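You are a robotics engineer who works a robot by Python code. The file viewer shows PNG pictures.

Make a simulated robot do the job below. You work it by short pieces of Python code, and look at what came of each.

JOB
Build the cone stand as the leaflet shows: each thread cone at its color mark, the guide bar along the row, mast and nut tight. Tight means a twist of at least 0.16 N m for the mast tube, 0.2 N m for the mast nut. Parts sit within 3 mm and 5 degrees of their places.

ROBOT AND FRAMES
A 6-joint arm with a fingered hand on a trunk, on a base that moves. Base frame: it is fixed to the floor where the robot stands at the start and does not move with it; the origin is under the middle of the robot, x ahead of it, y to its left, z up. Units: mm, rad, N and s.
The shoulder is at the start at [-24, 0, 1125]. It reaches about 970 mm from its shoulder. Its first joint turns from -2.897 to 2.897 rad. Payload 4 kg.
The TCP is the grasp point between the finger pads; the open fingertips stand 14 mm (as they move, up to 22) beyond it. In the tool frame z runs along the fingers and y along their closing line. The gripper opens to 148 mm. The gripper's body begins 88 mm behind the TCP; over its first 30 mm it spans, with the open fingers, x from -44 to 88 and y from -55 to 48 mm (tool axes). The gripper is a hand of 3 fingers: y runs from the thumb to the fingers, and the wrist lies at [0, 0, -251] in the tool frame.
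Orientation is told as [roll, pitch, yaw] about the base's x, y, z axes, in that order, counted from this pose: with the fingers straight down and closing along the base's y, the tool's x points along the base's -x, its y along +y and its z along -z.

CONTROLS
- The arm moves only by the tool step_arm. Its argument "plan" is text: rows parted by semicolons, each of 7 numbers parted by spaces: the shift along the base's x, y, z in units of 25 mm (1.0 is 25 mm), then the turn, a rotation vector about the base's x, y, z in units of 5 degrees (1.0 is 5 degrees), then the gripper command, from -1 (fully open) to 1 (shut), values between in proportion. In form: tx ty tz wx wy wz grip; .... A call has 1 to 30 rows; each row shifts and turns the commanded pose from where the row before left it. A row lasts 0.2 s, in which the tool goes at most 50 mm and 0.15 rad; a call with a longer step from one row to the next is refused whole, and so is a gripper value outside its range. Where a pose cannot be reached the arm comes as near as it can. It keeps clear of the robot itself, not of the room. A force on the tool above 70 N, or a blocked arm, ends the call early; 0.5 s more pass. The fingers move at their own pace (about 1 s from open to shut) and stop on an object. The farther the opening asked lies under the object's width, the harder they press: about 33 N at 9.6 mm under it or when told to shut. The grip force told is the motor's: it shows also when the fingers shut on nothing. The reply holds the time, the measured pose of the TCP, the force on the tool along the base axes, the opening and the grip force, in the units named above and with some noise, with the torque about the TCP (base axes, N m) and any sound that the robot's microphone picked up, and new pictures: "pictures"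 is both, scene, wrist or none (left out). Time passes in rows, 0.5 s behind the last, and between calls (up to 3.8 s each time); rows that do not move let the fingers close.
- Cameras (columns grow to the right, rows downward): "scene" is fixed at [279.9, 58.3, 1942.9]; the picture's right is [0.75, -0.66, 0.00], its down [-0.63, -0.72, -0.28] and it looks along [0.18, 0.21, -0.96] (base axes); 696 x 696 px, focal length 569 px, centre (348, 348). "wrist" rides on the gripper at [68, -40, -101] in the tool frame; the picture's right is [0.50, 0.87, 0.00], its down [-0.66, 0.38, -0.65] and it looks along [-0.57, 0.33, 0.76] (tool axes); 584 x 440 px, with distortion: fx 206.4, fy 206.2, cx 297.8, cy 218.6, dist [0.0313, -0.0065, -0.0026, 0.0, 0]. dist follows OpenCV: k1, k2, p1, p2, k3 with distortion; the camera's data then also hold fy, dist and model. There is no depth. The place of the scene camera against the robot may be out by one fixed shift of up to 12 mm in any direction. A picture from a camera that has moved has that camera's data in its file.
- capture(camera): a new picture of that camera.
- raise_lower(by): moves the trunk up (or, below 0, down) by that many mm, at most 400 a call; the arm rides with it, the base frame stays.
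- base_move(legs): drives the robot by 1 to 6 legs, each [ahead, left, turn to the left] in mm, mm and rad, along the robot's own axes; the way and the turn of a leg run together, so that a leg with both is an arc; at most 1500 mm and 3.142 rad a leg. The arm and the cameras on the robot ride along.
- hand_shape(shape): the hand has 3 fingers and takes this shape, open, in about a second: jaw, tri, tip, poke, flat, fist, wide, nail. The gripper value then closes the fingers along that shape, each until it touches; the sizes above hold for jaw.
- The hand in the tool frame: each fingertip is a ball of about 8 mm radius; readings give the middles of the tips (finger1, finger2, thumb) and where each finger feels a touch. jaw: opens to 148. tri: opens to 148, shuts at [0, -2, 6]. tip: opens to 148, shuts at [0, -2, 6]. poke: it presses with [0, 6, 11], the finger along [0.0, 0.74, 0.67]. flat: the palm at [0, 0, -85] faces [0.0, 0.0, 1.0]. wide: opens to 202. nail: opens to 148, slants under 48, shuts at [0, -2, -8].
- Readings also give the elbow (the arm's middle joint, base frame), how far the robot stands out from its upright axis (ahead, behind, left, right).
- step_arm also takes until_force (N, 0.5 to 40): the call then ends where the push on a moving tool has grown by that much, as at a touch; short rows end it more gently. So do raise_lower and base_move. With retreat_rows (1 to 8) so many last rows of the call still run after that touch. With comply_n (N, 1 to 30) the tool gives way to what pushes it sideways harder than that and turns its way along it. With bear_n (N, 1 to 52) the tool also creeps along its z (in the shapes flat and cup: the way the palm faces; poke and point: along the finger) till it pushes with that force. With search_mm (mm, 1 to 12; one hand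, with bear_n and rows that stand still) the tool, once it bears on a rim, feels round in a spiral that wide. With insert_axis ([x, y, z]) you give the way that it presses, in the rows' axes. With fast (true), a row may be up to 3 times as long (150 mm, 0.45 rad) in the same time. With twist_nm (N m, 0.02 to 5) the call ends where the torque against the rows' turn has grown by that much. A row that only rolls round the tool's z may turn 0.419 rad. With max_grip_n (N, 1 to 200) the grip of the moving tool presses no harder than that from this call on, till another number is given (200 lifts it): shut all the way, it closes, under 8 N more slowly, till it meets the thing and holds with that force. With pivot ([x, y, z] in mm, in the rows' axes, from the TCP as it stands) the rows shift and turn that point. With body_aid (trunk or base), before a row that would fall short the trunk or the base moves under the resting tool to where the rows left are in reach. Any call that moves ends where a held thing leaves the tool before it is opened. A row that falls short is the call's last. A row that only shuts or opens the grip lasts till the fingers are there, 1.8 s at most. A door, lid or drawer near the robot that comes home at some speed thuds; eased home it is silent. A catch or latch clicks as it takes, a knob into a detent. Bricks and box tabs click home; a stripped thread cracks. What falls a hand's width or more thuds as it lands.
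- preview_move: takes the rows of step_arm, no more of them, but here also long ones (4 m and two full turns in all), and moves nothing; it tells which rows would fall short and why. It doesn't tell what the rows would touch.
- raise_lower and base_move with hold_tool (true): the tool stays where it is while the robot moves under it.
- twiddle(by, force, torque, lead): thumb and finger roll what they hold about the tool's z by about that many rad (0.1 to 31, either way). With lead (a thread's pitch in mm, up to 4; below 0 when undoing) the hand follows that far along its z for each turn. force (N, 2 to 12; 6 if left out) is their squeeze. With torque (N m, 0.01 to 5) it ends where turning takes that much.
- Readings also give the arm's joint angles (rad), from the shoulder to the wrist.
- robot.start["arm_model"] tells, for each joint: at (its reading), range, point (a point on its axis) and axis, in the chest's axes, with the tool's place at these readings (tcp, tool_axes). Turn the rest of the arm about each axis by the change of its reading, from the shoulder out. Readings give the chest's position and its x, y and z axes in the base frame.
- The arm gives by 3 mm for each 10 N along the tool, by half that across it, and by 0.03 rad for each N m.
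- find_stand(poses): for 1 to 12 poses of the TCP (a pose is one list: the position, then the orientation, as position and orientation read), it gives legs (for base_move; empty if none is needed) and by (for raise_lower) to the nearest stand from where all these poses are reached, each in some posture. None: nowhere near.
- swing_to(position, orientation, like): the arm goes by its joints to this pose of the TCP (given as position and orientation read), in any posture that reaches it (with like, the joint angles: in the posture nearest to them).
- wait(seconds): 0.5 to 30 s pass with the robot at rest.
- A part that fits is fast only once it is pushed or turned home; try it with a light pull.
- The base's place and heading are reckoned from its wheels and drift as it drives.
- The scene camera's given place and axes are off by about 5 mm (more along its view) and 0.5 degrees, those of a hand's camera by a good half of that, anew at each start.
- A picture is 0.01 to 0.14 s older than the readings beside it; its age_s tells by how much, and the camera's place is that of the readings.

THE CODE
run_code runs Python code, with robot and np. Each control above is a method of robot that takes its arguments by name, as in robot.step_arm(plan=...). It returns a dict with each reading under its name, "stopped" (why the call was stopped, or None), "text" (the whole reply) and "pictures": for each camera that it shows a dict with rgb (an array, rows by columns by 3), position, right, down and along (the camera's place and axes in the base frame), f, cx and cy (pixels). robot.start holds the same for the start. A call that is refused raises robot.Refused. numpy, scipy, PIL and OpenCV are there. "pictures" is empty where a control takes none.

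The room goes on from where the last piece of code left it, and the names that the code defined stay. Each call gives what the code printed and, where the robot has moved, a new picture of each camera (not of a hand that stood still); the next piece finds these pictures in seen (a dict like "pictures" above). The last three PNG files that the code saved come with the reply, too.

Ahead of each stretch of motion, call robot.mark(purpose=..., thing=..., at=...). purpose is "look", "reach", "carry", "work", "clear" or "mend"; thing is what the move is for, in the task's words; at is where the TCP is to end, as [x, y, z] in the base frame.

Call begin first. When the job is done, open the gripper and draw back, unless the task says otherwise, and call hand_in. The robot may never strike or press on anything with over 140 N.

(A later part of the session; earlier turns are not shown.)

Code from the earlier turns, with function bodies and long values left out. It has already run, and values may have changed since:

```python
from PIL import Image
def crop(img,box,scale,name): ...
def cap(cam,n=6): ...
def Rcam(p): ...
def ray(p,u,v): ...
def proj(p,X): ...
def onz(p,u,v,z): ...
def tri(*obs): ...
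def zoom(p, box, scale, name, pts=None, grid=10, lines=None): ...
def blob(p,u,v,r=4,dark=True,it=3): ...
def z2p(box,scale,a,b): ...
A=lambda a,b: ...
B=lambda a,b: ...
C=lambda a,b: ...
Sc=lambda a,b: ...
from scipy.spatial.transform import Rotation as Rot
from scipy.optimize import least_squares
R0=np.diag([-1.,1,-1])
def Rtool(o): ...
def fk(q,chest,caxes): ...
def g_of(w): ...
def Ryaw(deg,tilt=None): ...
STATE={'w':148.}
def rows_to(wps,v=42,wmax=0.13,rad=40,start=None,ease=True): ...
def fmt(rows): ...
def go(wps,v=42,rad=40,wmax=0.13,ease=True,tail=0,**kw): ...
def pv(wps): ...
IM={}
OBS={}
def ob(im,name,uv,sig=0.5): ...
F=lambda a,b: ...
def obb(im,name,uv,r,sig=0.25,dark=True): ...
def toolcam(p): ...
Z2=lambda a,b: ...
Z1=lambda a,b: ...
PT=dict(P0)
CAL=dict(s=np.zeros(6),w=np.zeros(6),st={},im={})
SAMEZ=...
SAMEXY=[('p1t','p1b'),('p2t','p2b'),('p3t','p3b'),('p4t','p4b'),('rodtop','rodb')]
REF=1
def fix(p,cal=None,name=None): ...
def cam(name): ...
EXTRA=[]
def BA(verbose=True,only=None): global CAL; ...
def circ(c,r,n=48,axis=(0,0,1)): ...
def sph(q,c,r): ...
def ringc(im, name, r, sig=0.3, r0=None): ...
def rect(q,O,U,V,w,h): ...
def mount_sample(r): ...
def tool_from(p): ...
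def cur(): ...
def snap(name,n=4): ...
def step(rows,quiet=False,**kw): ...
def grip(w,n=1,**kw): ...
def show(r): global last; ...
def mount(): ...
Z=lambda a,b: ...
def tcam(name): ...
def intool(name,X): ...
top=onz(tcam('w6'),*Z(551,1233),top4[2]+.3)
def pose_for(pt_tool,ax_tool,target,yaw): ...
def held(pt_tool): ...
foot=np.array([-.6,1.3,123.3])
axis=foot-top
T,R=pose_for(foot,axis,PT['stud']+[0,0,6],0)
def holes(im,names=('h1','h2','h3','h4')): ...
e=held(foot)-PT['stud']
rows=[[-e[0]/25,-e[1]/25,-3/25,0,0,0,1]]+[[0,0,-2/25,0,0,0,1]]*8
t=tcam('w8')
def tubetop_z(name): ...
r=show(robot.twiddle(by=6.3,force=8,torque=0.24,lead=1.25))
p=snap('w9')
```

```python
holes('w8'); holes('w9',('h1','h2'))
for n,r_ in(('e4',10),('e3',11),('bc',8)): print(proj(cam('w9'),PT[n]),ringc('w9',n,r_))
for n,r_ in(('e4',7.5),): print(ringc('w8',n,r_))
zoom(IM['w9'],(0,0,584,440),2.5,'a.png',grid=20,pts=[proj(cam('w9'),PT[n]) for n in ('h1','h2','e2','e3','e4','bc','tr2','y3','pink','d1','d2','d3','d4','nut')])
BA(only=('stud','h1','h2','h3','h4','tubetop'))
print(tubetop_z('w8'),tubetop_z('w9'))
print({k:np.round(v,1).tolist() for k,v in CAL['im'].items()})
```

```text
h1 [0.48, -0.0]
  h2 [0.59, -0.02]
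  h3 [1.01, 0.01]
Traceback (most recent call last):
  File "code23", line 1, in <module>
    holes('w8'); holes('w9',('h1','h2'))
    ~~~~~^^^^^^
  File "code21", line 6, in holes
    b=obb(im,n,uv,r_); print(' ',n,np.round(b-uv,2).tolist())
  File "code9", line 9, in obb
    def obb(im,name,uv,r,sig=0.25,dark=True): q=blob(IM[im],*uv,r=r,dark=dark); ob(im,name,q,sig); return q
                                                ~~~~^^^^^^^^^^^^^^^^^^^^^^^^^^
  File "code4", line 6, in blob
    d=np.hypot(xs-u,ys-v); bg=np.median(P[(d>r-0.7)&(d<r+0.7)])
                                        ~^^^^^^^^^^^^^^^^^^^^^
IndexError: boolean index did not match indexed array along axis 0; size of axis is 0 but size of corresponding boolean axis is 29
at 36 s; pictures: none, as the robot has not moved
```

```python
def holes(im,names=('h1','h2','h3','h4')):
    q=cam(im)
    for n in names:
        uv=proj(q,PT[n]); c=proj(q,circ(PT[n],4.5)); r_=np.linalg.norm(c-uv,axis=1).max()+2.2; m=r_+6
        if m<uv[0]<584-m and m<uv[1]<440-m:
            b=obb(im,n,uv,r_); print(' ',n,np.round(b-uv,2).tolist())
holes('w9',('h1','h2'))
for n,r_ in(('e4',10),('e3',11),('bc',8)): print(proj(cam('w9'),PT[n]),ringc('w9',n,r_))
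for n,r_ in(('e4',7.5),): print(ringc('w8',n,r_))
zoom(IM['w9'],(0,0,584,440),2.5,'a.png',grid=20,pts=[proj(cam('w9'),PT[n]) for n in ('h1','h2','e2','e3','e4','bc','tr2','y3','pink','d1','d2','d3','d4','nut')])
BA(only=('stud','h1','h2','h3','h4','tubetop'))
print(tubetop_z('w8'),tubetop_z('w9'))
print({k:np.round(v,1).tolist() for k,v in CAL['im'].items()})
```

```text
h1 [1.15, 0.27]
  h2 [0.64, 0.27]
[437.   92.3] [436.7  92.3]
[379.6  49.8] [379.7  50. ]
[345.9  24.1] [346.1  24.9]
[188.7 165.9]
cost 42.9 n 445 scene [  4.5   1.  -12.8   4.8   5.6   1.7] wrist [-0.4  0.1 -0.7  1.4 -3.9  2.8] +- [0.4 1.7 1.9 2.  1.4 1.3] stands {0: array([ 1.2,  7.5,  0.1, -0.2,  0. ,  2.9])}
  h1 [472.3 399.3 870.2] [0.3 0.3 2.5]
  h2 [476.1 329.4 870.2] [0.3 0.3 2.5]
  h3 [479.9 259.7 870.2] [0.3 0.3 2.5]
  h4 [483.8 189.7 870.2] [0.4 0.4 2.5]
  stud [530.1 297.  884. ] [0.4 0.4 3. ]
  tubetop [ 700.7  211.4 1020.6] [0.5 0.4 2.5]
  big w0 e1 [ 0.3 -0.9]
(array([298.7, 235.4]), array([ 529.9,  297.4, 1023.3])) (array([301.1, 235.8]), array([ 530.1,  297.1, 1023.2]))
{'w0': [0.0, 0.0, 0.0, -0.1, -0.0, 0.0], 'w1': [0.0, 0.3, -0.1, 0.7, 0.1, 0.4], 'w2': [-0.0, -0.1, -0.2, -0.5, 0.1, 0.4], 'w3': [0.1, 0.4, -0.1, 1.0, -0.3, 0.0], 'w4': [-0.1, -0.1, -0.2, -0.3, 0.2, -0.1], 'w6': [0.1, 0.0, 0.3, -0.1, -0.6, -0.3], 'w7': [-0.3, -0.1, -0.1, -0.2, 0.5, 0.1], 'w8': [0.1, -0.3, -0.1, -0.4, -0.0, -0.3], 'w9': [0.0, 0.0, 0.4, -0.1, 0.1, -0.4]}
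at 36 s; pictures: a.png
```

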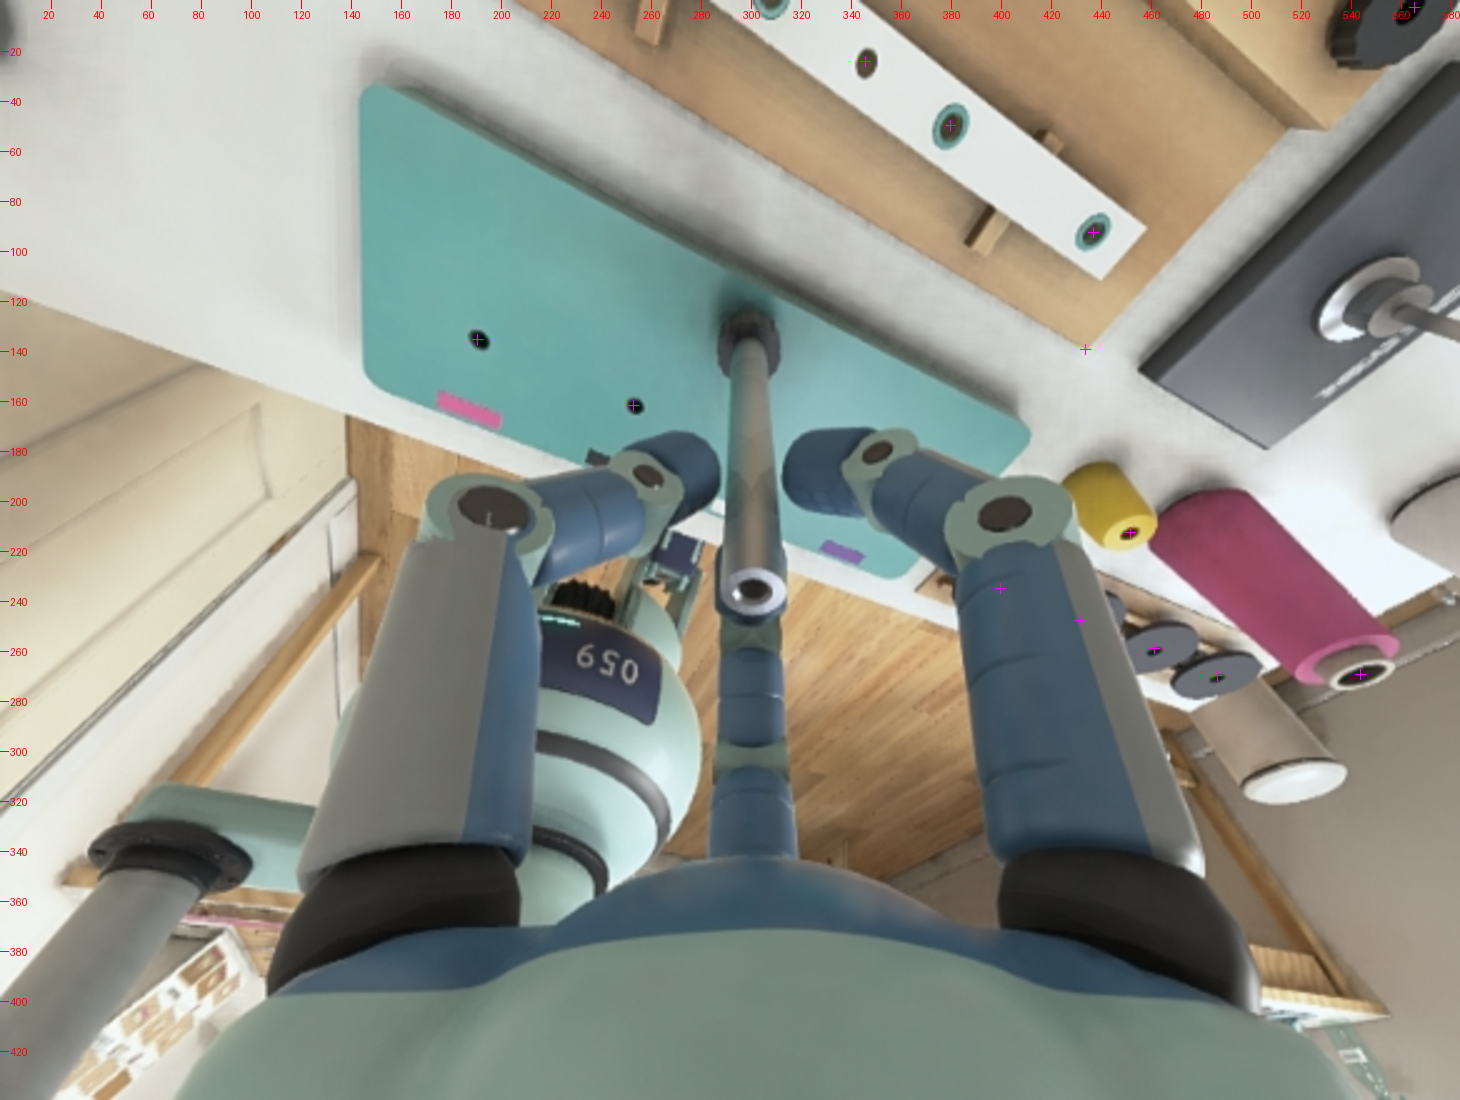

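```python
def multi(items,name):
    ims=[]
    for p,box,sc,lines in items:
        zoom(p,box,sc,'/tmp/t.png',lines=lines); ims.append(Image.open('/tmp/t.png').copy())
    Wd=sum(i.width for i in ims); Ht=max(i.height for i in ims); o=Image.new('RGB',(Wd,Ht)); x=0
    for i in ims: o.paste(i,(x,0)); x+=i.width
    o.save(name)
def bright(p,g=.55):
    q=dict(p); q['rgb']=(255*(p['rgb']/255.)**g).astype(np.uint8); return q
S=PT['stud'][:2]
it=[]
for nm,c,zb in(('w4',PT['tubetop'][:2],PT['rodb'][2]),('w8',S,876.4),('w9',S,876.4)):
    q=cam(nm); it.append((bright(IM[nm]),(280,112,320,160),14,[proj(q,circ([*c,zb],13)),proj(q,circ([*c,zb+14],7))]))
multi(it,'a.png')
crop(cap('scene',6)['rgb'],(320,290,410,370),10,'b.png')
```

```text
at 36 s; pictures: t.png, a.png, b.png
```

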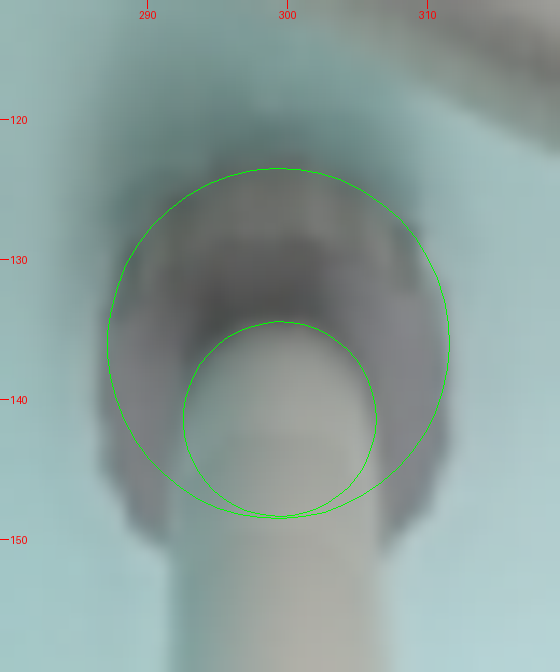

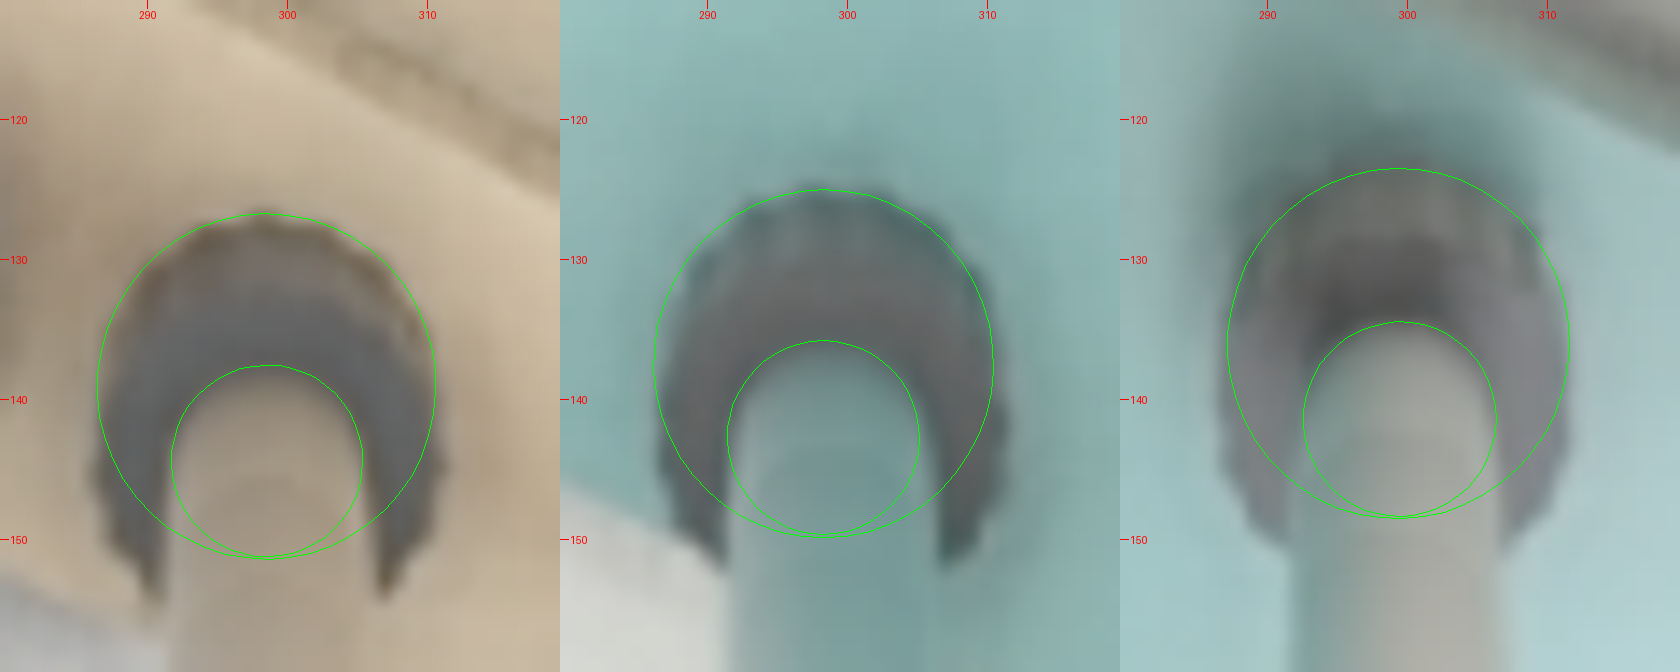

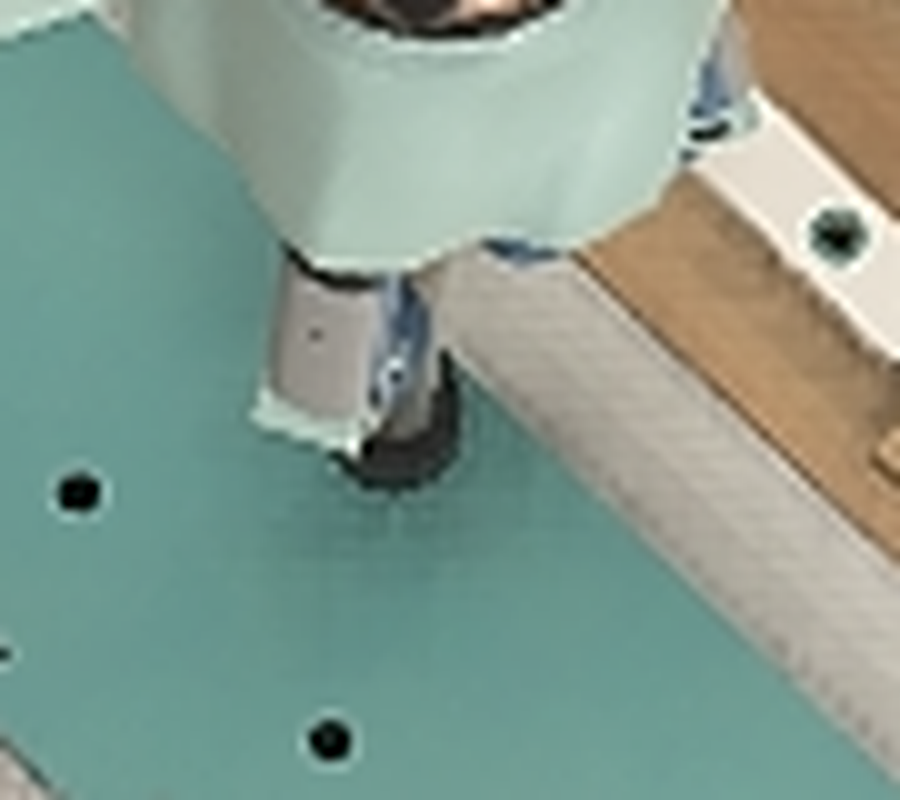

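```python
def multi(items,name):
    ims=[]
    for p,box,sc,lines in items:
        zoom(p,box,sc,'/tmp/t.bmp',lines=lines); ims.append(Image.open('/tmp/t.bmp').copy())
    Wd=sum(i.width for i in ims); Ht=max(i.height for i in ims); o=Image.new('RGB',(Wd,Ht)); x=0
    for i in ims: o.paste(i,(x,0)); x+=i.width
    o.save(name)
r=show(robot.twiddle(by=12.6,force=8,torque=0.24,lead=1.25)); print(r['joint angles'])
p=snap('w10'); print(tubetop_z('w10'))
q=cam('w10'); zoom(p,(240,100,360,270),8,'a.png',lines=[proj(q,circ([*PT['stud'][:2],PT['h1'][2]],13))])
```

```text
t 82.4 pos [532.9, 298.5, 994.5] ori [0.007, -0.011, 3.082] F [0.8, 0.5, -0.3] T [-0.02, -0.02, 0.01] w 18.1 ff 0.0 stopped: None
  extra: {'mean force': [0.25, 0.05, 0.24], 'fingers rolled': 12.601, 'strokes': 5}
[-0.047, 0.18, 0.0, 2.068, -0.019, 0.773, 1.691]
w10 tcp [529.76, 297.26, 997.3] [0.0052, -0.013, 3.0824]
(array([301.8, 239.3]), array([ 530.6,  296.2, 1023.5]))
at 82 s; pictures: scene, wrist, a.png
```

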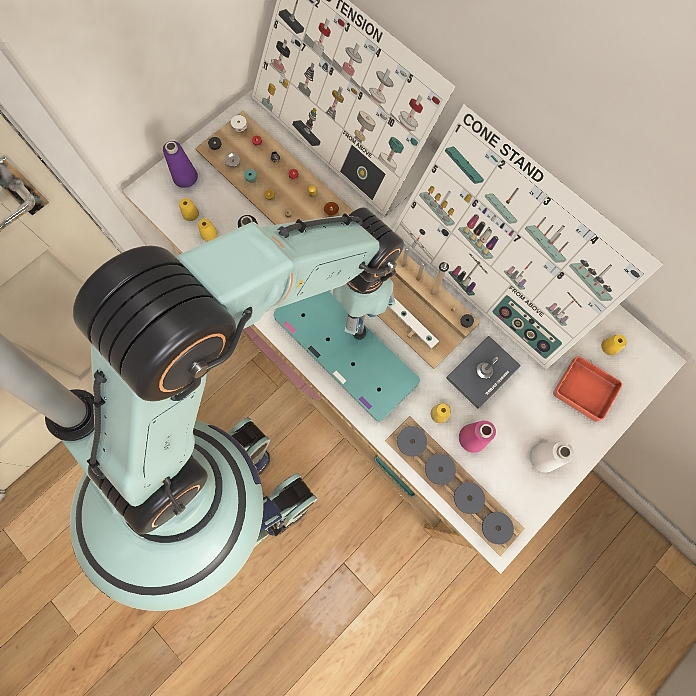

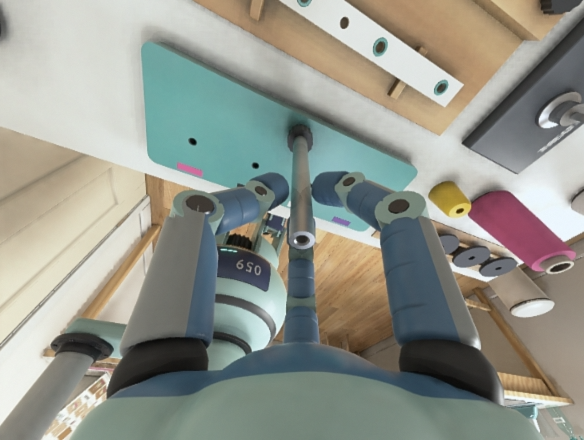

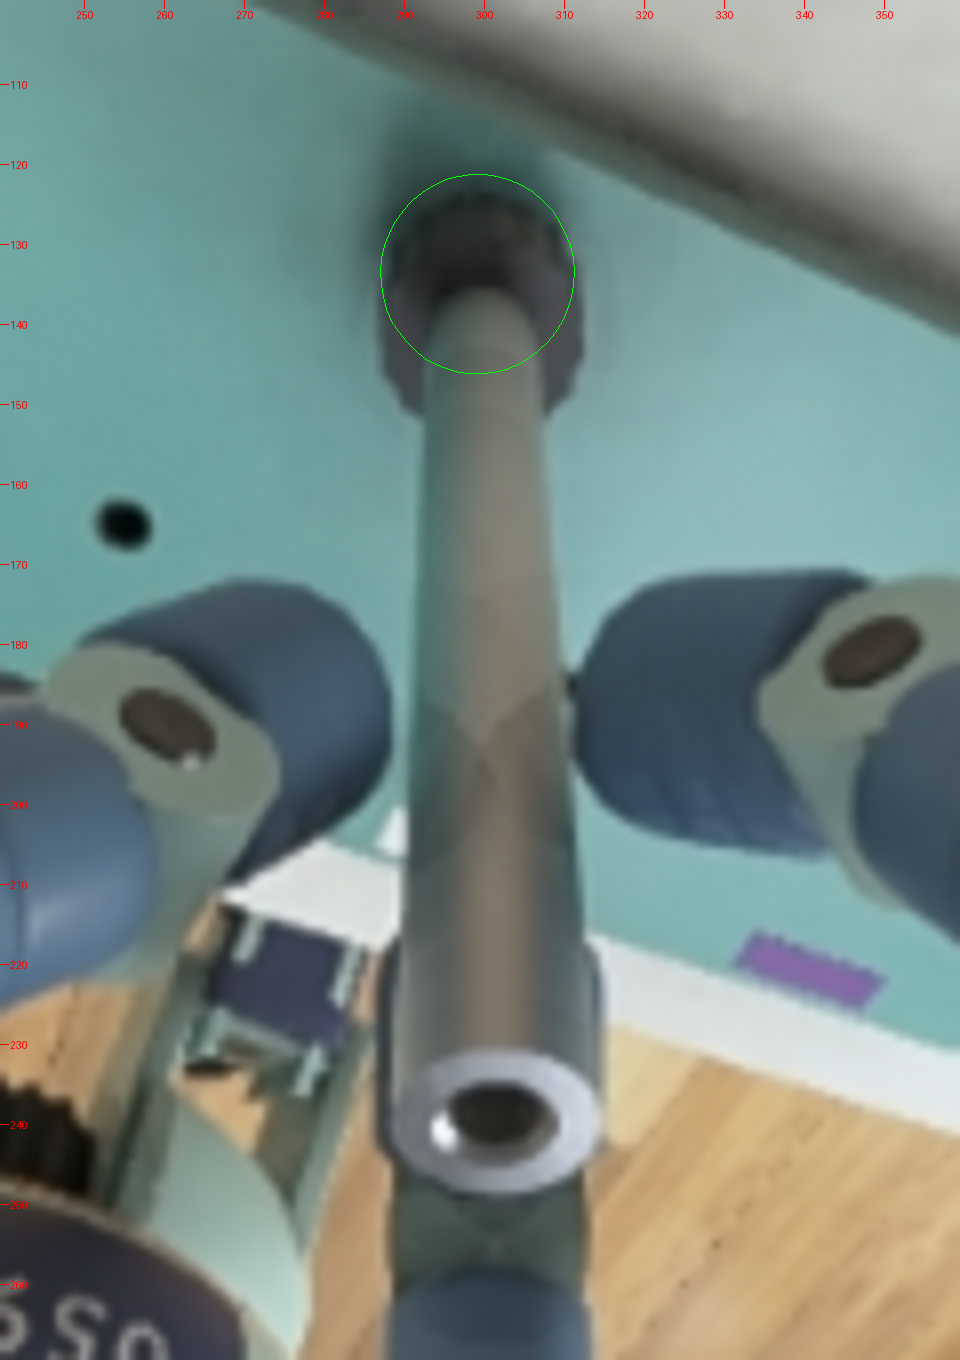

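```python
holes('w10',('h1','h2'))
for n,r_ in(('e4',10),('e3',11),('bc',8)): print(proj(cam('w10'),PT[n]),ringc('w10',n,r_))
BA(only=('stud',))
print(tubetop_z('w8'),tubetop_z('w9'),tubetop_z('w10'))
print({k:np.round(v,1).tolist() for k,v in CAL['im'].items() if k in('w8','w9','w10')})
print(last['text'])
it=[]
for nm,c,zb in(('w8',S,876.4),('w9',S,876.4),('w10',S,876.4)):
    q=cam(nm); it.append((bright(IM[nm]),(280,112,320,160),14,[proj(q,circ([*c,zb],13)),proj(q,circ([*c,zb+14],7))]))
multi(it,'a.png')
X,Rm,pts=fk(last['joint angles'],np.array(last['chest position']),last['chest axes']); print(X)
```

```text
h1 [0.83, 1.66]
  h2 [0.73, 1.63]
[439.7  85.6] [440.6  87. ]
[378.6  44.8] [379.7  46.4]
[342.9  20.4] [344.   22.4]
cost 50.0 n 461 scene [  4.6   1.1 -12.9   4.5   5.8   1.8] wrist [-0.7  0.  -0.9  1.8 -3.8  2.8] +- [0.4 1.7 1.9 2.  1.3 1.3] stands {0: array([ 1.5,  7.6,  0.2, -0.2,  0. ,  2.6])}
  stud [529.9 296.7 884.4] [0.4 0.4 3. ]
  big w0 e1 [ 0.3 -0.9]
(array([298.7, 235.4]), array([ 529.7,  297.1, 1023.6])) (array([301.1, 235.8]), array([ 529.9,  296.8, 1023.5])) (array([301.8, 239.3]), array([ 530. ,  296.5, 1022.1]))
{'w10': [0.2, 0.4, -0.5, 0.6, -0.6, -0.3], 'w8': [0.1, -0.3, -0.0, -0.4, -0.0, -0.3], 'w9': [-0.2, -0.4, 0.6, -0.7, 0.5, -0.1]}
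clock: 82.4
position: [532.9, 298.5, 994.5]
orientation: [0.007, -0.011, 3.082]
force: [0.8, 0.5, -0.3]
mean force: [0.25, 0.05, 0.24]
wrist_torque: [-0.02, -0.02, 0.01]
grip_width: 18.1
finger_force: 0.0
shape: tip
fingertips: [[14.5, 7.6, 5.9], [-15.2, 8.7, 6.4], [0.5, -17.1, 5.9]]
joint angles: [-0.047, 0.18, 0.0, 2.068, -0.019, 0.773, 1.691]
elbow: [269.2, 289.1, 1470.7]
trunk travel left (down, up): [-275.0, 42.0]
robot x, y, heading: [144.6, 279.7, 0.002]
stands out: [487.0, 278.0, 333.0, 260.0]
chest position: [87.5, 279.7, 1128.6]
chest axes: [[0.9912, 0.0018, -0.1322], [-0.0018, 1.0, 0.0], [0.1322, 0.0002, 0.9912]]
fingers rolled: 12.601
strokes: 5
[531.1 297.3 994.5]
at 82 s; pictures: a.png
```

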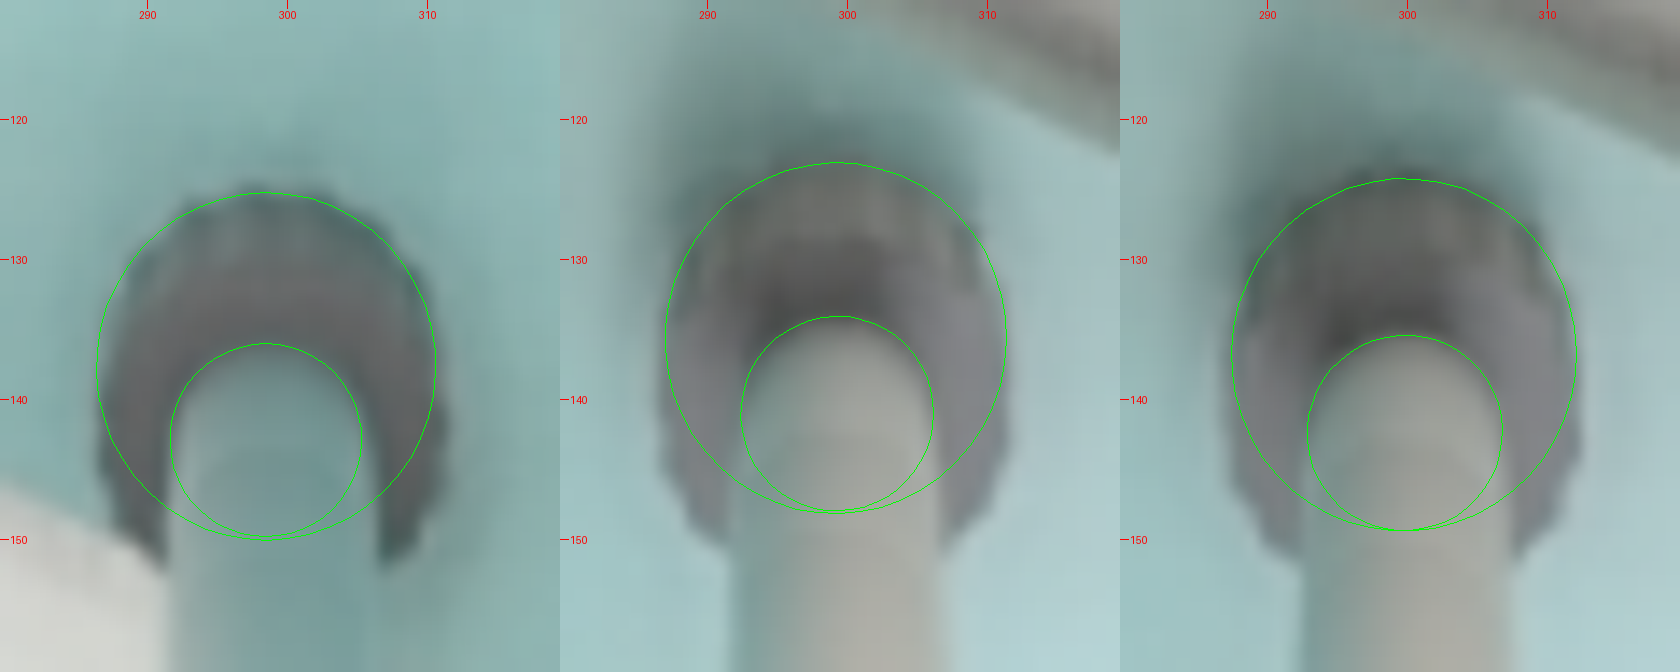

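```python
import inspect
IMSIG=np.array([1.,1.,1.,1.5,1.5,1.5])
def BA(verbose=True,only=None):
    global CAL
    ims=sorted({k[0] for k in OBS}); cnt={}
    for k in OBS: cnt[k[1]]=cnt.get(k[1],0)+1
    grp={n for g in SAMEZ for n in g}
    names=sorted(n for n in cnt if cnt[n]>=2 or n in grp)
    for n in names:
        if n not in PT:
            o=[(cam(k[0]),*v[0]) for k,v in OBS.items() if k[1]==n]; PT[n]=tri(*o)[0] if len(o)>1 else onz(*o[0],900)
    sts=sorted({IM[i]['stand'] for i in ims}-{-1,REF}); wi=[i for i in ims if i!='s']
    x0=np.r_[CAL['s'],CAL['w'],np.ravel([CAL['st'].get(s,np.zeros(6)) for s in sts]),np.ravel([CAL['im'].get(i,np.zeros(6)) for i in wi]),np.ravel([PT[n] for n in names])]
    per={i:[(names.index(k[1]),v[0],v[1]) for k,v in OBS.items() if k[0]==i and k[1] in names] for i in ims}
    per={i:(np.array([a[0] for a in v]),np.array([a[1] for a in v]),np.array([a[2] for a in v])[:,None]) for i,v in per.items() if v}
    def un(x):
        c=dict(s=x[:6],w=x[6:12]);k=12
        c['st']={s:x[k+6*j:k+6*j+6] for j,s in enumerate(sts)};k+=6*len(sts)
        c['im']={s:x[k+6*j:k+6*j+6] for j,s in enumerate(wi)};k+=6*len(wi)
        return c,x[k:].reshape(-1,3)
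    def res(x):
        c,P=un(x); r=[]
        for i,(ix,uv,sg) in per.items(): r.append(((np.atleast_2d(proj(fix(IM[i],c,i),P[ix]))-uv)/sg).ravel())
        r.append(c['s']/[9,9,10,8,8,8]); r.append(c['w']/[2.5,2.5,2.5,6,6,6])
        for s in sts: r.append(c['st'][s]/[8,8,.7,1,1,10])
        for i in wi: r.append(c['im'][i]/IMSIG)
        D=dict(zip(names,P))
        for g in SAMEZ:
            z=np.array([D[n][2] for n in g if n in D]); r.append((z-z.mean())/.2)
        for a,b in SAMEXY:
            if a in D and b in D: r.append((D[a][:2]-D[b][:2])/.7)
        for f in EXTRA: r.append(f(c,D))
        return np.concatenate(r)
    s=least_squares(res,x0,loss='soft_l1',f_scale=2,max_nfev=12,x_scale=1.)
    CAL,P=un(s.x); PT.update(zip(names,P)); sd=np.sqrt(np.diag(np.linalg.pinv(s.jac.T@s.jac))); cs,Ps=un(sd)
    print('cost',round(s.cost,1),'n',len(s.fun),'scene',CAL['s'],'wrist',CAL['w'],'+-',cs['w'],'stands',CAL['st'])
    if verbose:
        for n,X,e in zip(names,P,Ps):
            if only is None or n in only: print(' ',n,X,e)
    for (i,n),(uv,sg) in OBS.items():
        if n in names:
            e=proj(cam(i),PT[n])-uv
            if np.linalg.norm(e)>3.5*sg: print('  big',i,n,e)
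# 70 mm spacing of holes and eyes as a scale
EXTRA=[lambda c,D:np.array([np.linalg.norm(D['h1']-D['h4'])-210,np.linalg.norm(D['e1']-D['e4'])-210])/.3]
def mark_c(im,name,uv,r,col):
    p=IM[im]; u,v=uv; g=p['rgb'].astype(float)
    for _ in range(3):
        R=int(r)+2; x0,y0=int(round(u)),int(round(v)); ys,xs=np.mgrid[y0-R:y0+R+1,x0-R:x0+R+1]; P=g[y0-R:y0+R+1,x0-R:x0+R+1]
        f=(P[...,0]-P[...,1]); d=np.hypot(xs-u,ys-v); bg=np.median(f[(d>r-1)&(d<r+1)]); mx=np.percentile(f[d<2],50); w=np.clip(((f-bg)/(mx-bg)-.2)/.6,0,1)*(d<=r)*(P[...,2]>P[...,0]*.55)
        u,v=(w*xs).sum()/w.sum(),(w*ys).sum()/w.sum()
    return np.array([u,v])
for im,uv in(('w9',F(1130,533)),('w10',(459.5,210))): print(obb(im,'y3',uv,4.5,.6))
for im,uv in(('w9',F(1217,679)),('w10',(497.5,267.5))): print(obb(im,'d4',uv,4.5,.6))
ob('w9','pink',F(1361,674),.7)
BA(only=('stud','h1','h2','h3','h4','tubetop','rodb'))
print(tubetop_z('w8'),tubetop_z('w9'),tubetop_z('w10'))
for k,v in CAL['im'].items(): print(k,v)
```

```text
[451.4 213. ]
[459.5 210.4]
[486.5 271. ]
[498. 268.]
cost 36.6 n 473 scene [  4.3   2.1 -11.6   3.2   6.5   0.2] wrist [-0.8  0.6 -0.3  5.2 -2.2  1. ] +- [0.6 1.7 1.9 2.1 2.2 2.3] stands {0: array([ 1.3,  6.9,  0.4, -0.2,  0.1,  1.6])}
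  h1 [471.6 398.8 870. ] [0.5 0.5 2.5]
  h2 [475.6 328.9 870. ] [0.5 0.5 2.5]
  h3 [479.6 259.  870. ] [0.5 0.5 2.5]
  h4 [483.6 189.1 870. ] [0.6 0.5 2.5]
  rodb [698.9 263.2 872.1] [0.9 0.9 2.8]
  stud [529.9 296.6 883.7] [0.6 0.6 3. ]
  tubetop [ 701.5  211.5 1019.8] [0.7 0.7 2.6]
  big w0 e1 [ 0.3 -0.8]
(array([298.7, 235.4]), array([ 529.7,  296.8, 1023.6])) (array([301.1, 235.8]), array([ 529.8,  296.7, 1023.9])) (array([301.8, 239.3]), array([ 529.9,  296.5, 1021.7]))
w0 [ 0.   0.1  0.8 -0.2 -0.3  0.1]
w1 [-0.1  0.6  0.   0.3  0.3  0.3]
w10 [ 0.2  0.6 -0.9  0.2 -0.4 -0. ]
w2 [ 0.  -0.1 -0.2 -0.4  0.1  0.8]
w3 [ 0.7  0.5 -0.5  1.4 -0.3  0.1]
w4 [ 0.2 -0.2 -0.6 -0.1  0.1 -0.2]
w6 [-0.1 -0.   0.8 -0.6 -0.7 -0.5]
w7 [-0.6 -0.2 -0.2 -0.2  0.3 -0.1]
w8 [-0.  -0.7  0.   0.1  0.5 -0.6]
w9 [-0.3 -0.6  0.9  0.2  0.1  0.1]
at 82 s; pictures: none, as the robot has not moved
```

```python
r=show(robot.twiddle(by=31,force=8,torque=0.24,lead=1.25)); print(r['text'])
p=snap('w11')
zoom(p,(0,0,584,440),2.5,'a.png',grid=20,pts=[proj(cam('w11'),PT[n]) for n in ('h1','h2','h3','h4','e1','e2','e3','e4','bc')])
```

```text
t 144.3 pos [527.2, 296.9, 991.8] ori [0.016, 0.007, 2.191] F [0.7, 0.5, -0.3] T [-0.01, 0.01, 0.02] w 16.9 ff 0.0 stopped: None
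  extra: {'mean force': [-1.23, 2.62, -0.03], 'touch': [None, None, [3.1, -11.7, 4.9]], 'fingers rolled': 11.973, 'strokes': 8}
clock: 144.3
position: [527.2, 296.9, 991.8]
orientation: [0.016, 0.007, 2.191]
force: [0.7, 0.5, -0.3]
mean force: [-1.23, 2.62, -0.03]
wrist_torque: [-0.01, 0.01, 0.02]
grip_width: 16.9
finger_force: 0.0
shape: tip
fingertips: [[11.9, 8.1, 3.9], [-4.8, 3.1, 4.7], [0.1, -18.0, 4.5]]
touch: [-, -, [3.1, -11.7, 4.9]]
joint angles: [-0.051, 0.175, 0.0, 2.089, -0.033, 0.756, 2.597]
elbow: [268.9, 286.8, 1468.3]
trunk travel left (down, up): [-275.0, 42.0]
robot x, y, heading: [144.6, 279.7, 0.002]
stands out: [486.0, 278.0, 334.0, 260.0]
chest position: [87.5, 279.8, 1128.6]
chest axes: [[0.9912, 0.0018, -0.1322], [-0.0018, 1.0, -0.0001], [0.1322, 0.0004, 0.9912]]
fingers rolled: 11.973
strokes: 8
w11 tcp [525.78, 296.38, 994.18] [0.017, 0.0089, 2.1924]
at 144 s; pictures: scene, wrist, a.png
```

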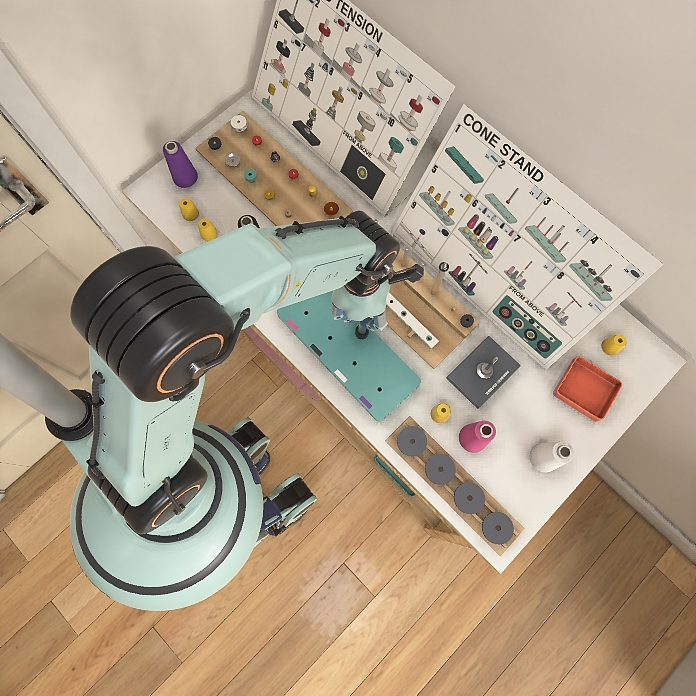

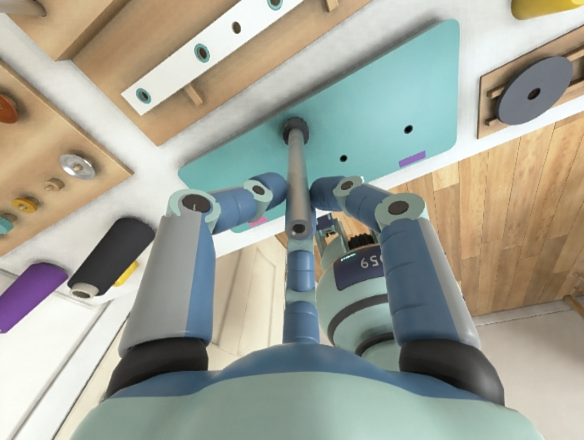

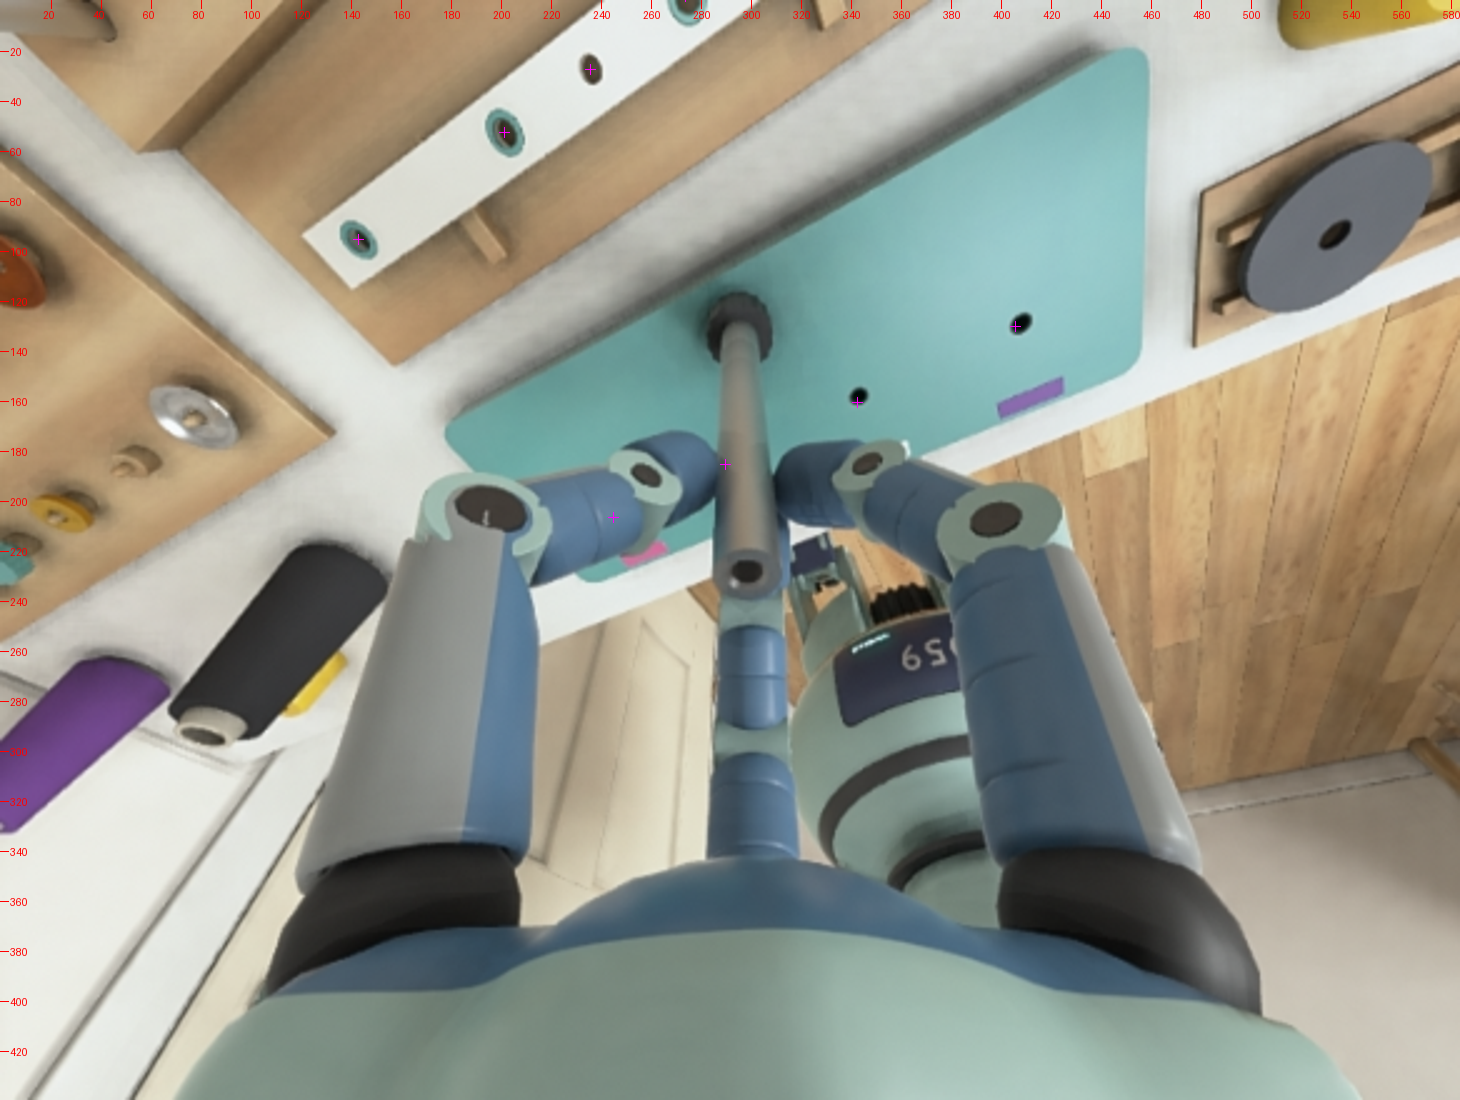

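```python
S2=cap('scene',10); S2['stand']=-1
qs=fix(S2); zp=PT['h1'][2]
Hn={}
for n in('h1','h2','h3','h4'):
    uv=blob(S2,*(proj(qs,PT[n])+[1,-1]),r=4,it=6); Hn[n]=onz(qs,*uv,zp); print(n,uv,Hn[n]-onz(qs,*OBS[('s',n)][0],zp))
for n,r_ in(('e1',10),('e2',11),('bc',8)): print(proj(cam('w11'),PT[n]),ringc('w11',n,r_))
print(obb('w11','d1',F(1335,235),9,.5)); ob('w11','tr1',F(394,366),.6); ob('w11','black',F(203,737),.8); ob('w11','dtr1',F(1194,348),.6); ob('w11','dtr2',F(1202,191),.6)
BA(only=('stud',)); print(CAL['im']['w11'])
q=cam('w11'); zp=PT['h1'][2]
for n,uv in(('h3',F(859,396)),('h4',F(1020,323))):
    b=blob(IM['w11'],*uv,r=7); print(n,onz(q,*b,zp)-PT[n])
b=blob(IM['w11'],*F(746,572),r=8); print(b,[onz(q,*b,z) for z in(1017.5,1019,1021)])
zoom(bright(IM['w11']),(260,100,340,260),9,'a.png')
zoom(S2,(270,270,430,430),8,'b.png',pts=[OBS[('s',n)][0] for n in('h1','h2','h3','h4','stud')])
```

```text
h1 [305.7 312.6] [ 7.5 -0.8  0. ]
h2 [329.7 337.4] [ 5.2 -0.7  0. ]
h3 [354.2 362.9] [ 3.4 -1.   0. ]
h4 [379.3 389. ] [ 1.1 -1.   0. ]
[143.   95.4] [143.   95.5]
[201.2  52.7] [201.5  52.6]
[235.5  27.3] [235.8  27.2]
[533.8  93.6]
cost 39.5 n 495 scene [  4.3   2.  -11.7   3.3   6.5   0.5] wrist [-1.   0.7 -0.3  5.4 -1.9  1. ] +- [0.5 1.7 1.9 1.8 2.1 2.3] stands {0: array([ 1.3,  6.9,  0.5, -0.3,  0.1,  1.7])}
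  stud [529.9 296.5 883.8] [0.5 0.5 3. ]
  big w0 e1 [ 0.3 -0.9]
[ 0.1  0.2 -1.   0.2 -0.5  0.8]
h3 [ 3.4 -1.1  0. ]
h4 [ 1.1 -1.2  0. ]
[298.4 228. ] [array([ 532.1,  295.1, 1017.5]), array([ 533.4,  294.6, 1019. ]), array([ 535.1,  293.8, 1021. ])]
at 144 s; pictures: a.png, b.png
```

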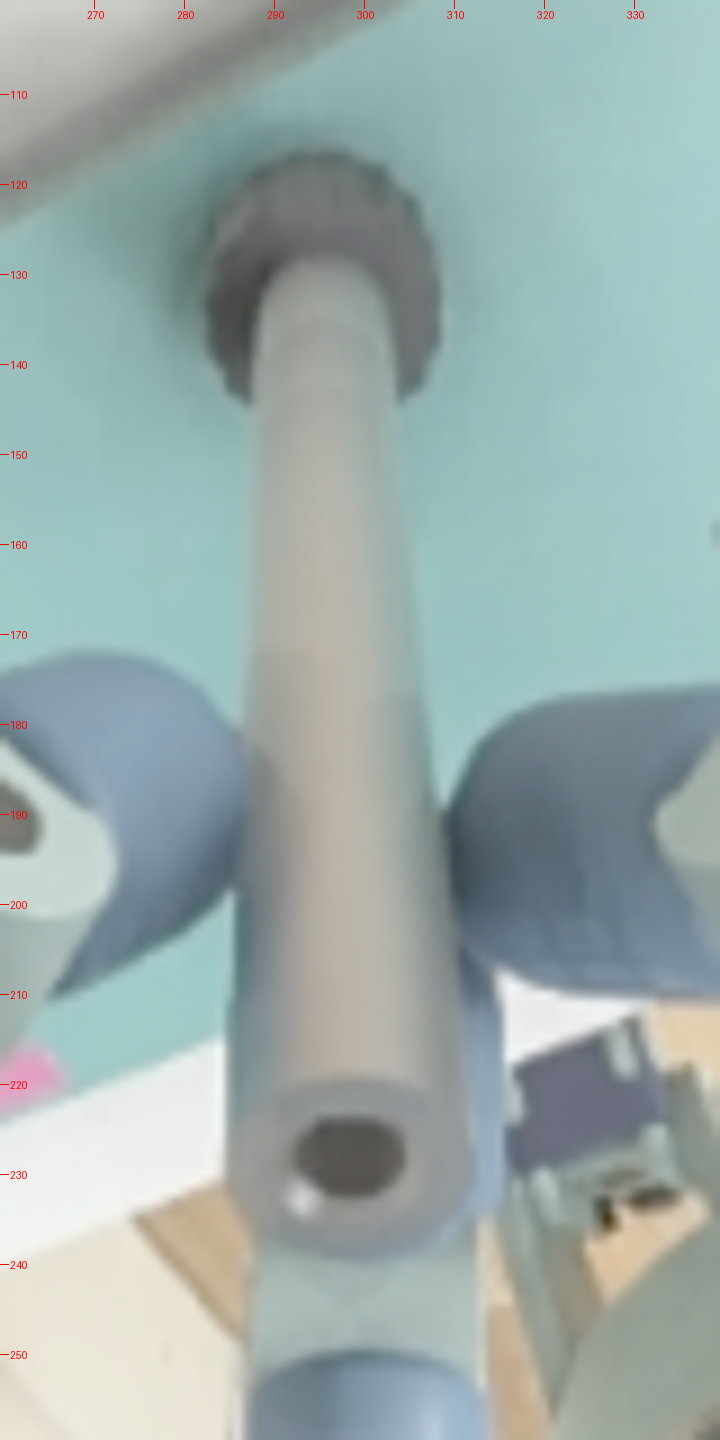

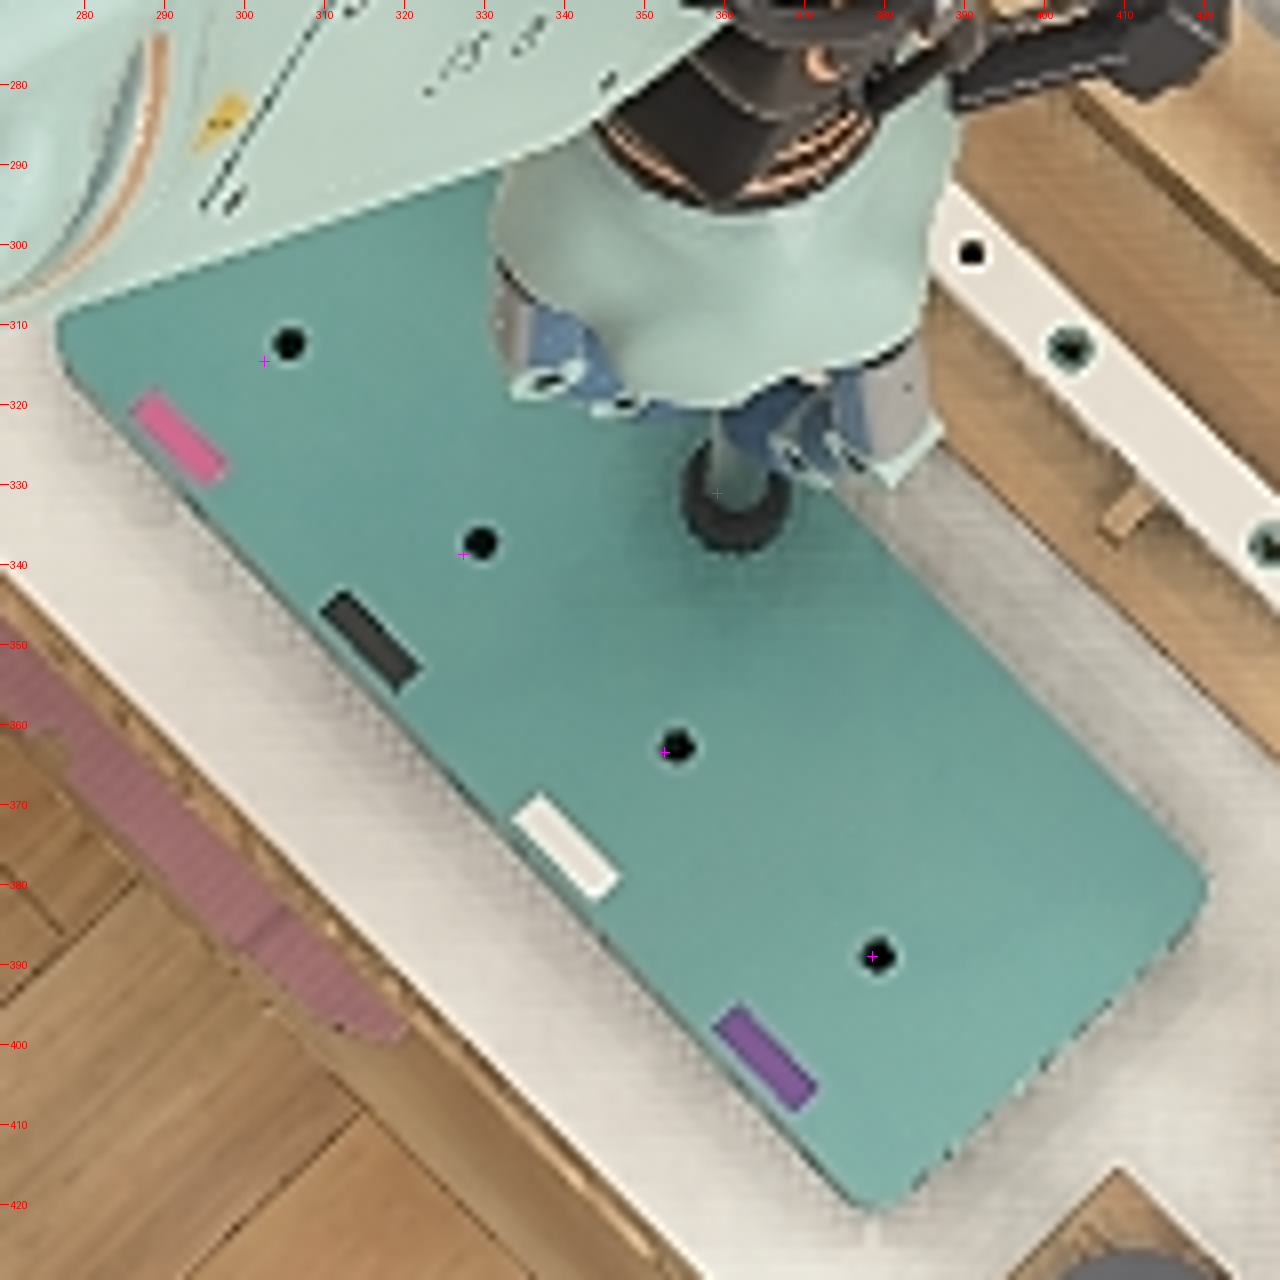

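```python
def truemount():
    mp,mR=mount(); return mp+mR@CAL['w'][:3], mR@Rot.from_rotvec(CAL['w'][3:]/1000).as_matrix()
def est(name):
    q=cam(name); mp,mR=truemount(); Rt=Rcam(q).T@mR.T; U,_,Vt=np.linalg.svd(Rt); Rt=U@Vt
    return q['position']-Rt@mp,Rot.from_matrix(Rt@R0)
def TC(name):
    mp,mR=truemount(); q=dict(IM[name]); q['position']=mp; q['right'],q['down'],q['along']=mR.T; return q
print('held tube top in tool frame',onz(TC('w6'),*z2p((220,60),7,551,1233),-23.9), 'est',est('w11')[0])
LOC=dict(h1=(0,105),h2=(0,35),h3=(0,-35),h4=(0,-105),stud=(52.3,0))
def plate_fit(D):
    a=np.array([LOC[n] for n in D]);b=np.array([D[n][:2] for n in D]); ac,bc=a-a.mean(0),b-b.mean(0)
    th=np.arctan2((ac[:,0]*bc[:,1]-ac[:,1]*bc[:,0]).sum(),(ac*bc).sum()); Rm=np.array([[np.cos(th),-np.sin(th)],[np.sin(th),np.cos(th)]])
    return np.r_[b.mean(0)-Rm@a.mean(0),th]
def PL(n,z=None):
    c,s=np.cos(PLATE[2]),np.sin(PLATE[2]); a=LOC[n]; return np.array([PLATE[0]+c*a[0]-s*a[1],PLATE[1]+s*a[0]+c*a[1],PT['h1'][2] if z is None else z])
def plate_scene(Sx,names=('h1','h2','h3','h4')):
    qs=fix(Sx); zp=PT['h1'][2]; D={}
    for n in names:
        uv=blob(Sx,*proj(qs,PL(n)),r=4,it=8); D[n]=PT[n]+onz(qs,*uv,zp)-onz(qs,*OBS[('s',n)][0],zp)
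    return plate_fit(D)
PLATE=plate_fit(Hn); PLATE=plate_scene(S2); print(PLATE[:2],np.degrees(PLATE[2]),PL('stud'))
def go(wps,v=42,rad=40,wmax=0.13,ease=True,tail=0,start=None,**kw):
    rows,w=rows_to(wps,v=v,rad=rad,wmax=wmax,ease=ease,start=start); rows+=[[0]*6+[rows[-1][6]]]*tail
    while len(rows)>30:
        r=step(rows[:30],**kw); rows=rows[30:]
        if r['stopped']: return r
    return step(rows,**kw)
def rollrows(ang,per,w,dz=0.):
    """ang>0: clockwise seen from above (tightening)"""
    n=int(np.ceil(abs(ang)/per)); return [[0,0,dz/n/25,0,0,-np.degrees(ang/n)/5,g_of(w)] for _ in range(n)]
X,R=est('w11'); yaw=R.as_euler('xyz',degrees=True)[2]
STATE['w']=30
rows,_=rows_to([(PL('stud',993),yaw,30)],v=4,start=(X,R),ease=False)
rows+=rollrows(-5.3,0.38,30)
for k,w_ in zip((-2,-1),(27,24)): rows[k][6]=g_of(w_)
print(robot.preview_move(plan=fmt(rows))['text'])
r=step(rows); print(r['joint angles'],r['fingertips'])
p=snap('w12')
zoom(p,(0,0,584,440),2.5,'a.png',grid=20,pts=[proj(cam('w12'),PT[n]) for n in ('e1','e2','e3','e4','bc')]+[proj(cam('w12'),PL(n)) for n in ('h1','h2','h3','h4')])
```

```text
held tube top in tool frame [ -0.3  -0.9 -23.9] est [525.9 296.6 993.1]
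[481.9 293. ] 1.5461101008270173 [534.2 294.4 870.1]
every row is in reach
fingertips at the last pose, as now bent (base frame): [[523.0, 286.0, 988.0], [534.0, 300.0, 988.0], [552.0, 288.0, 987.0]]
t 148.2 pos [534.7, 295.3, 992.7] ori [0.006, 0.001, 1.215] F [0.9, 0.8, 0.0] T [0.0, 0.02, -0.04] w 23.5 ff 0.1 stopped: None
[-0.031, 0.19, 0.0, 2.066, -0.003, 0.761, -2.751] [[17.1, 9.7, 5.7], [-16.9, 9.7, 6.4], [0.0, -20.0, 6.1]]
w12 tcp [534.18, 293.95, 993.53] [0.0066, 0.0005, 1.216]
at 148 s; pictures: scene, wrist, a.png
```

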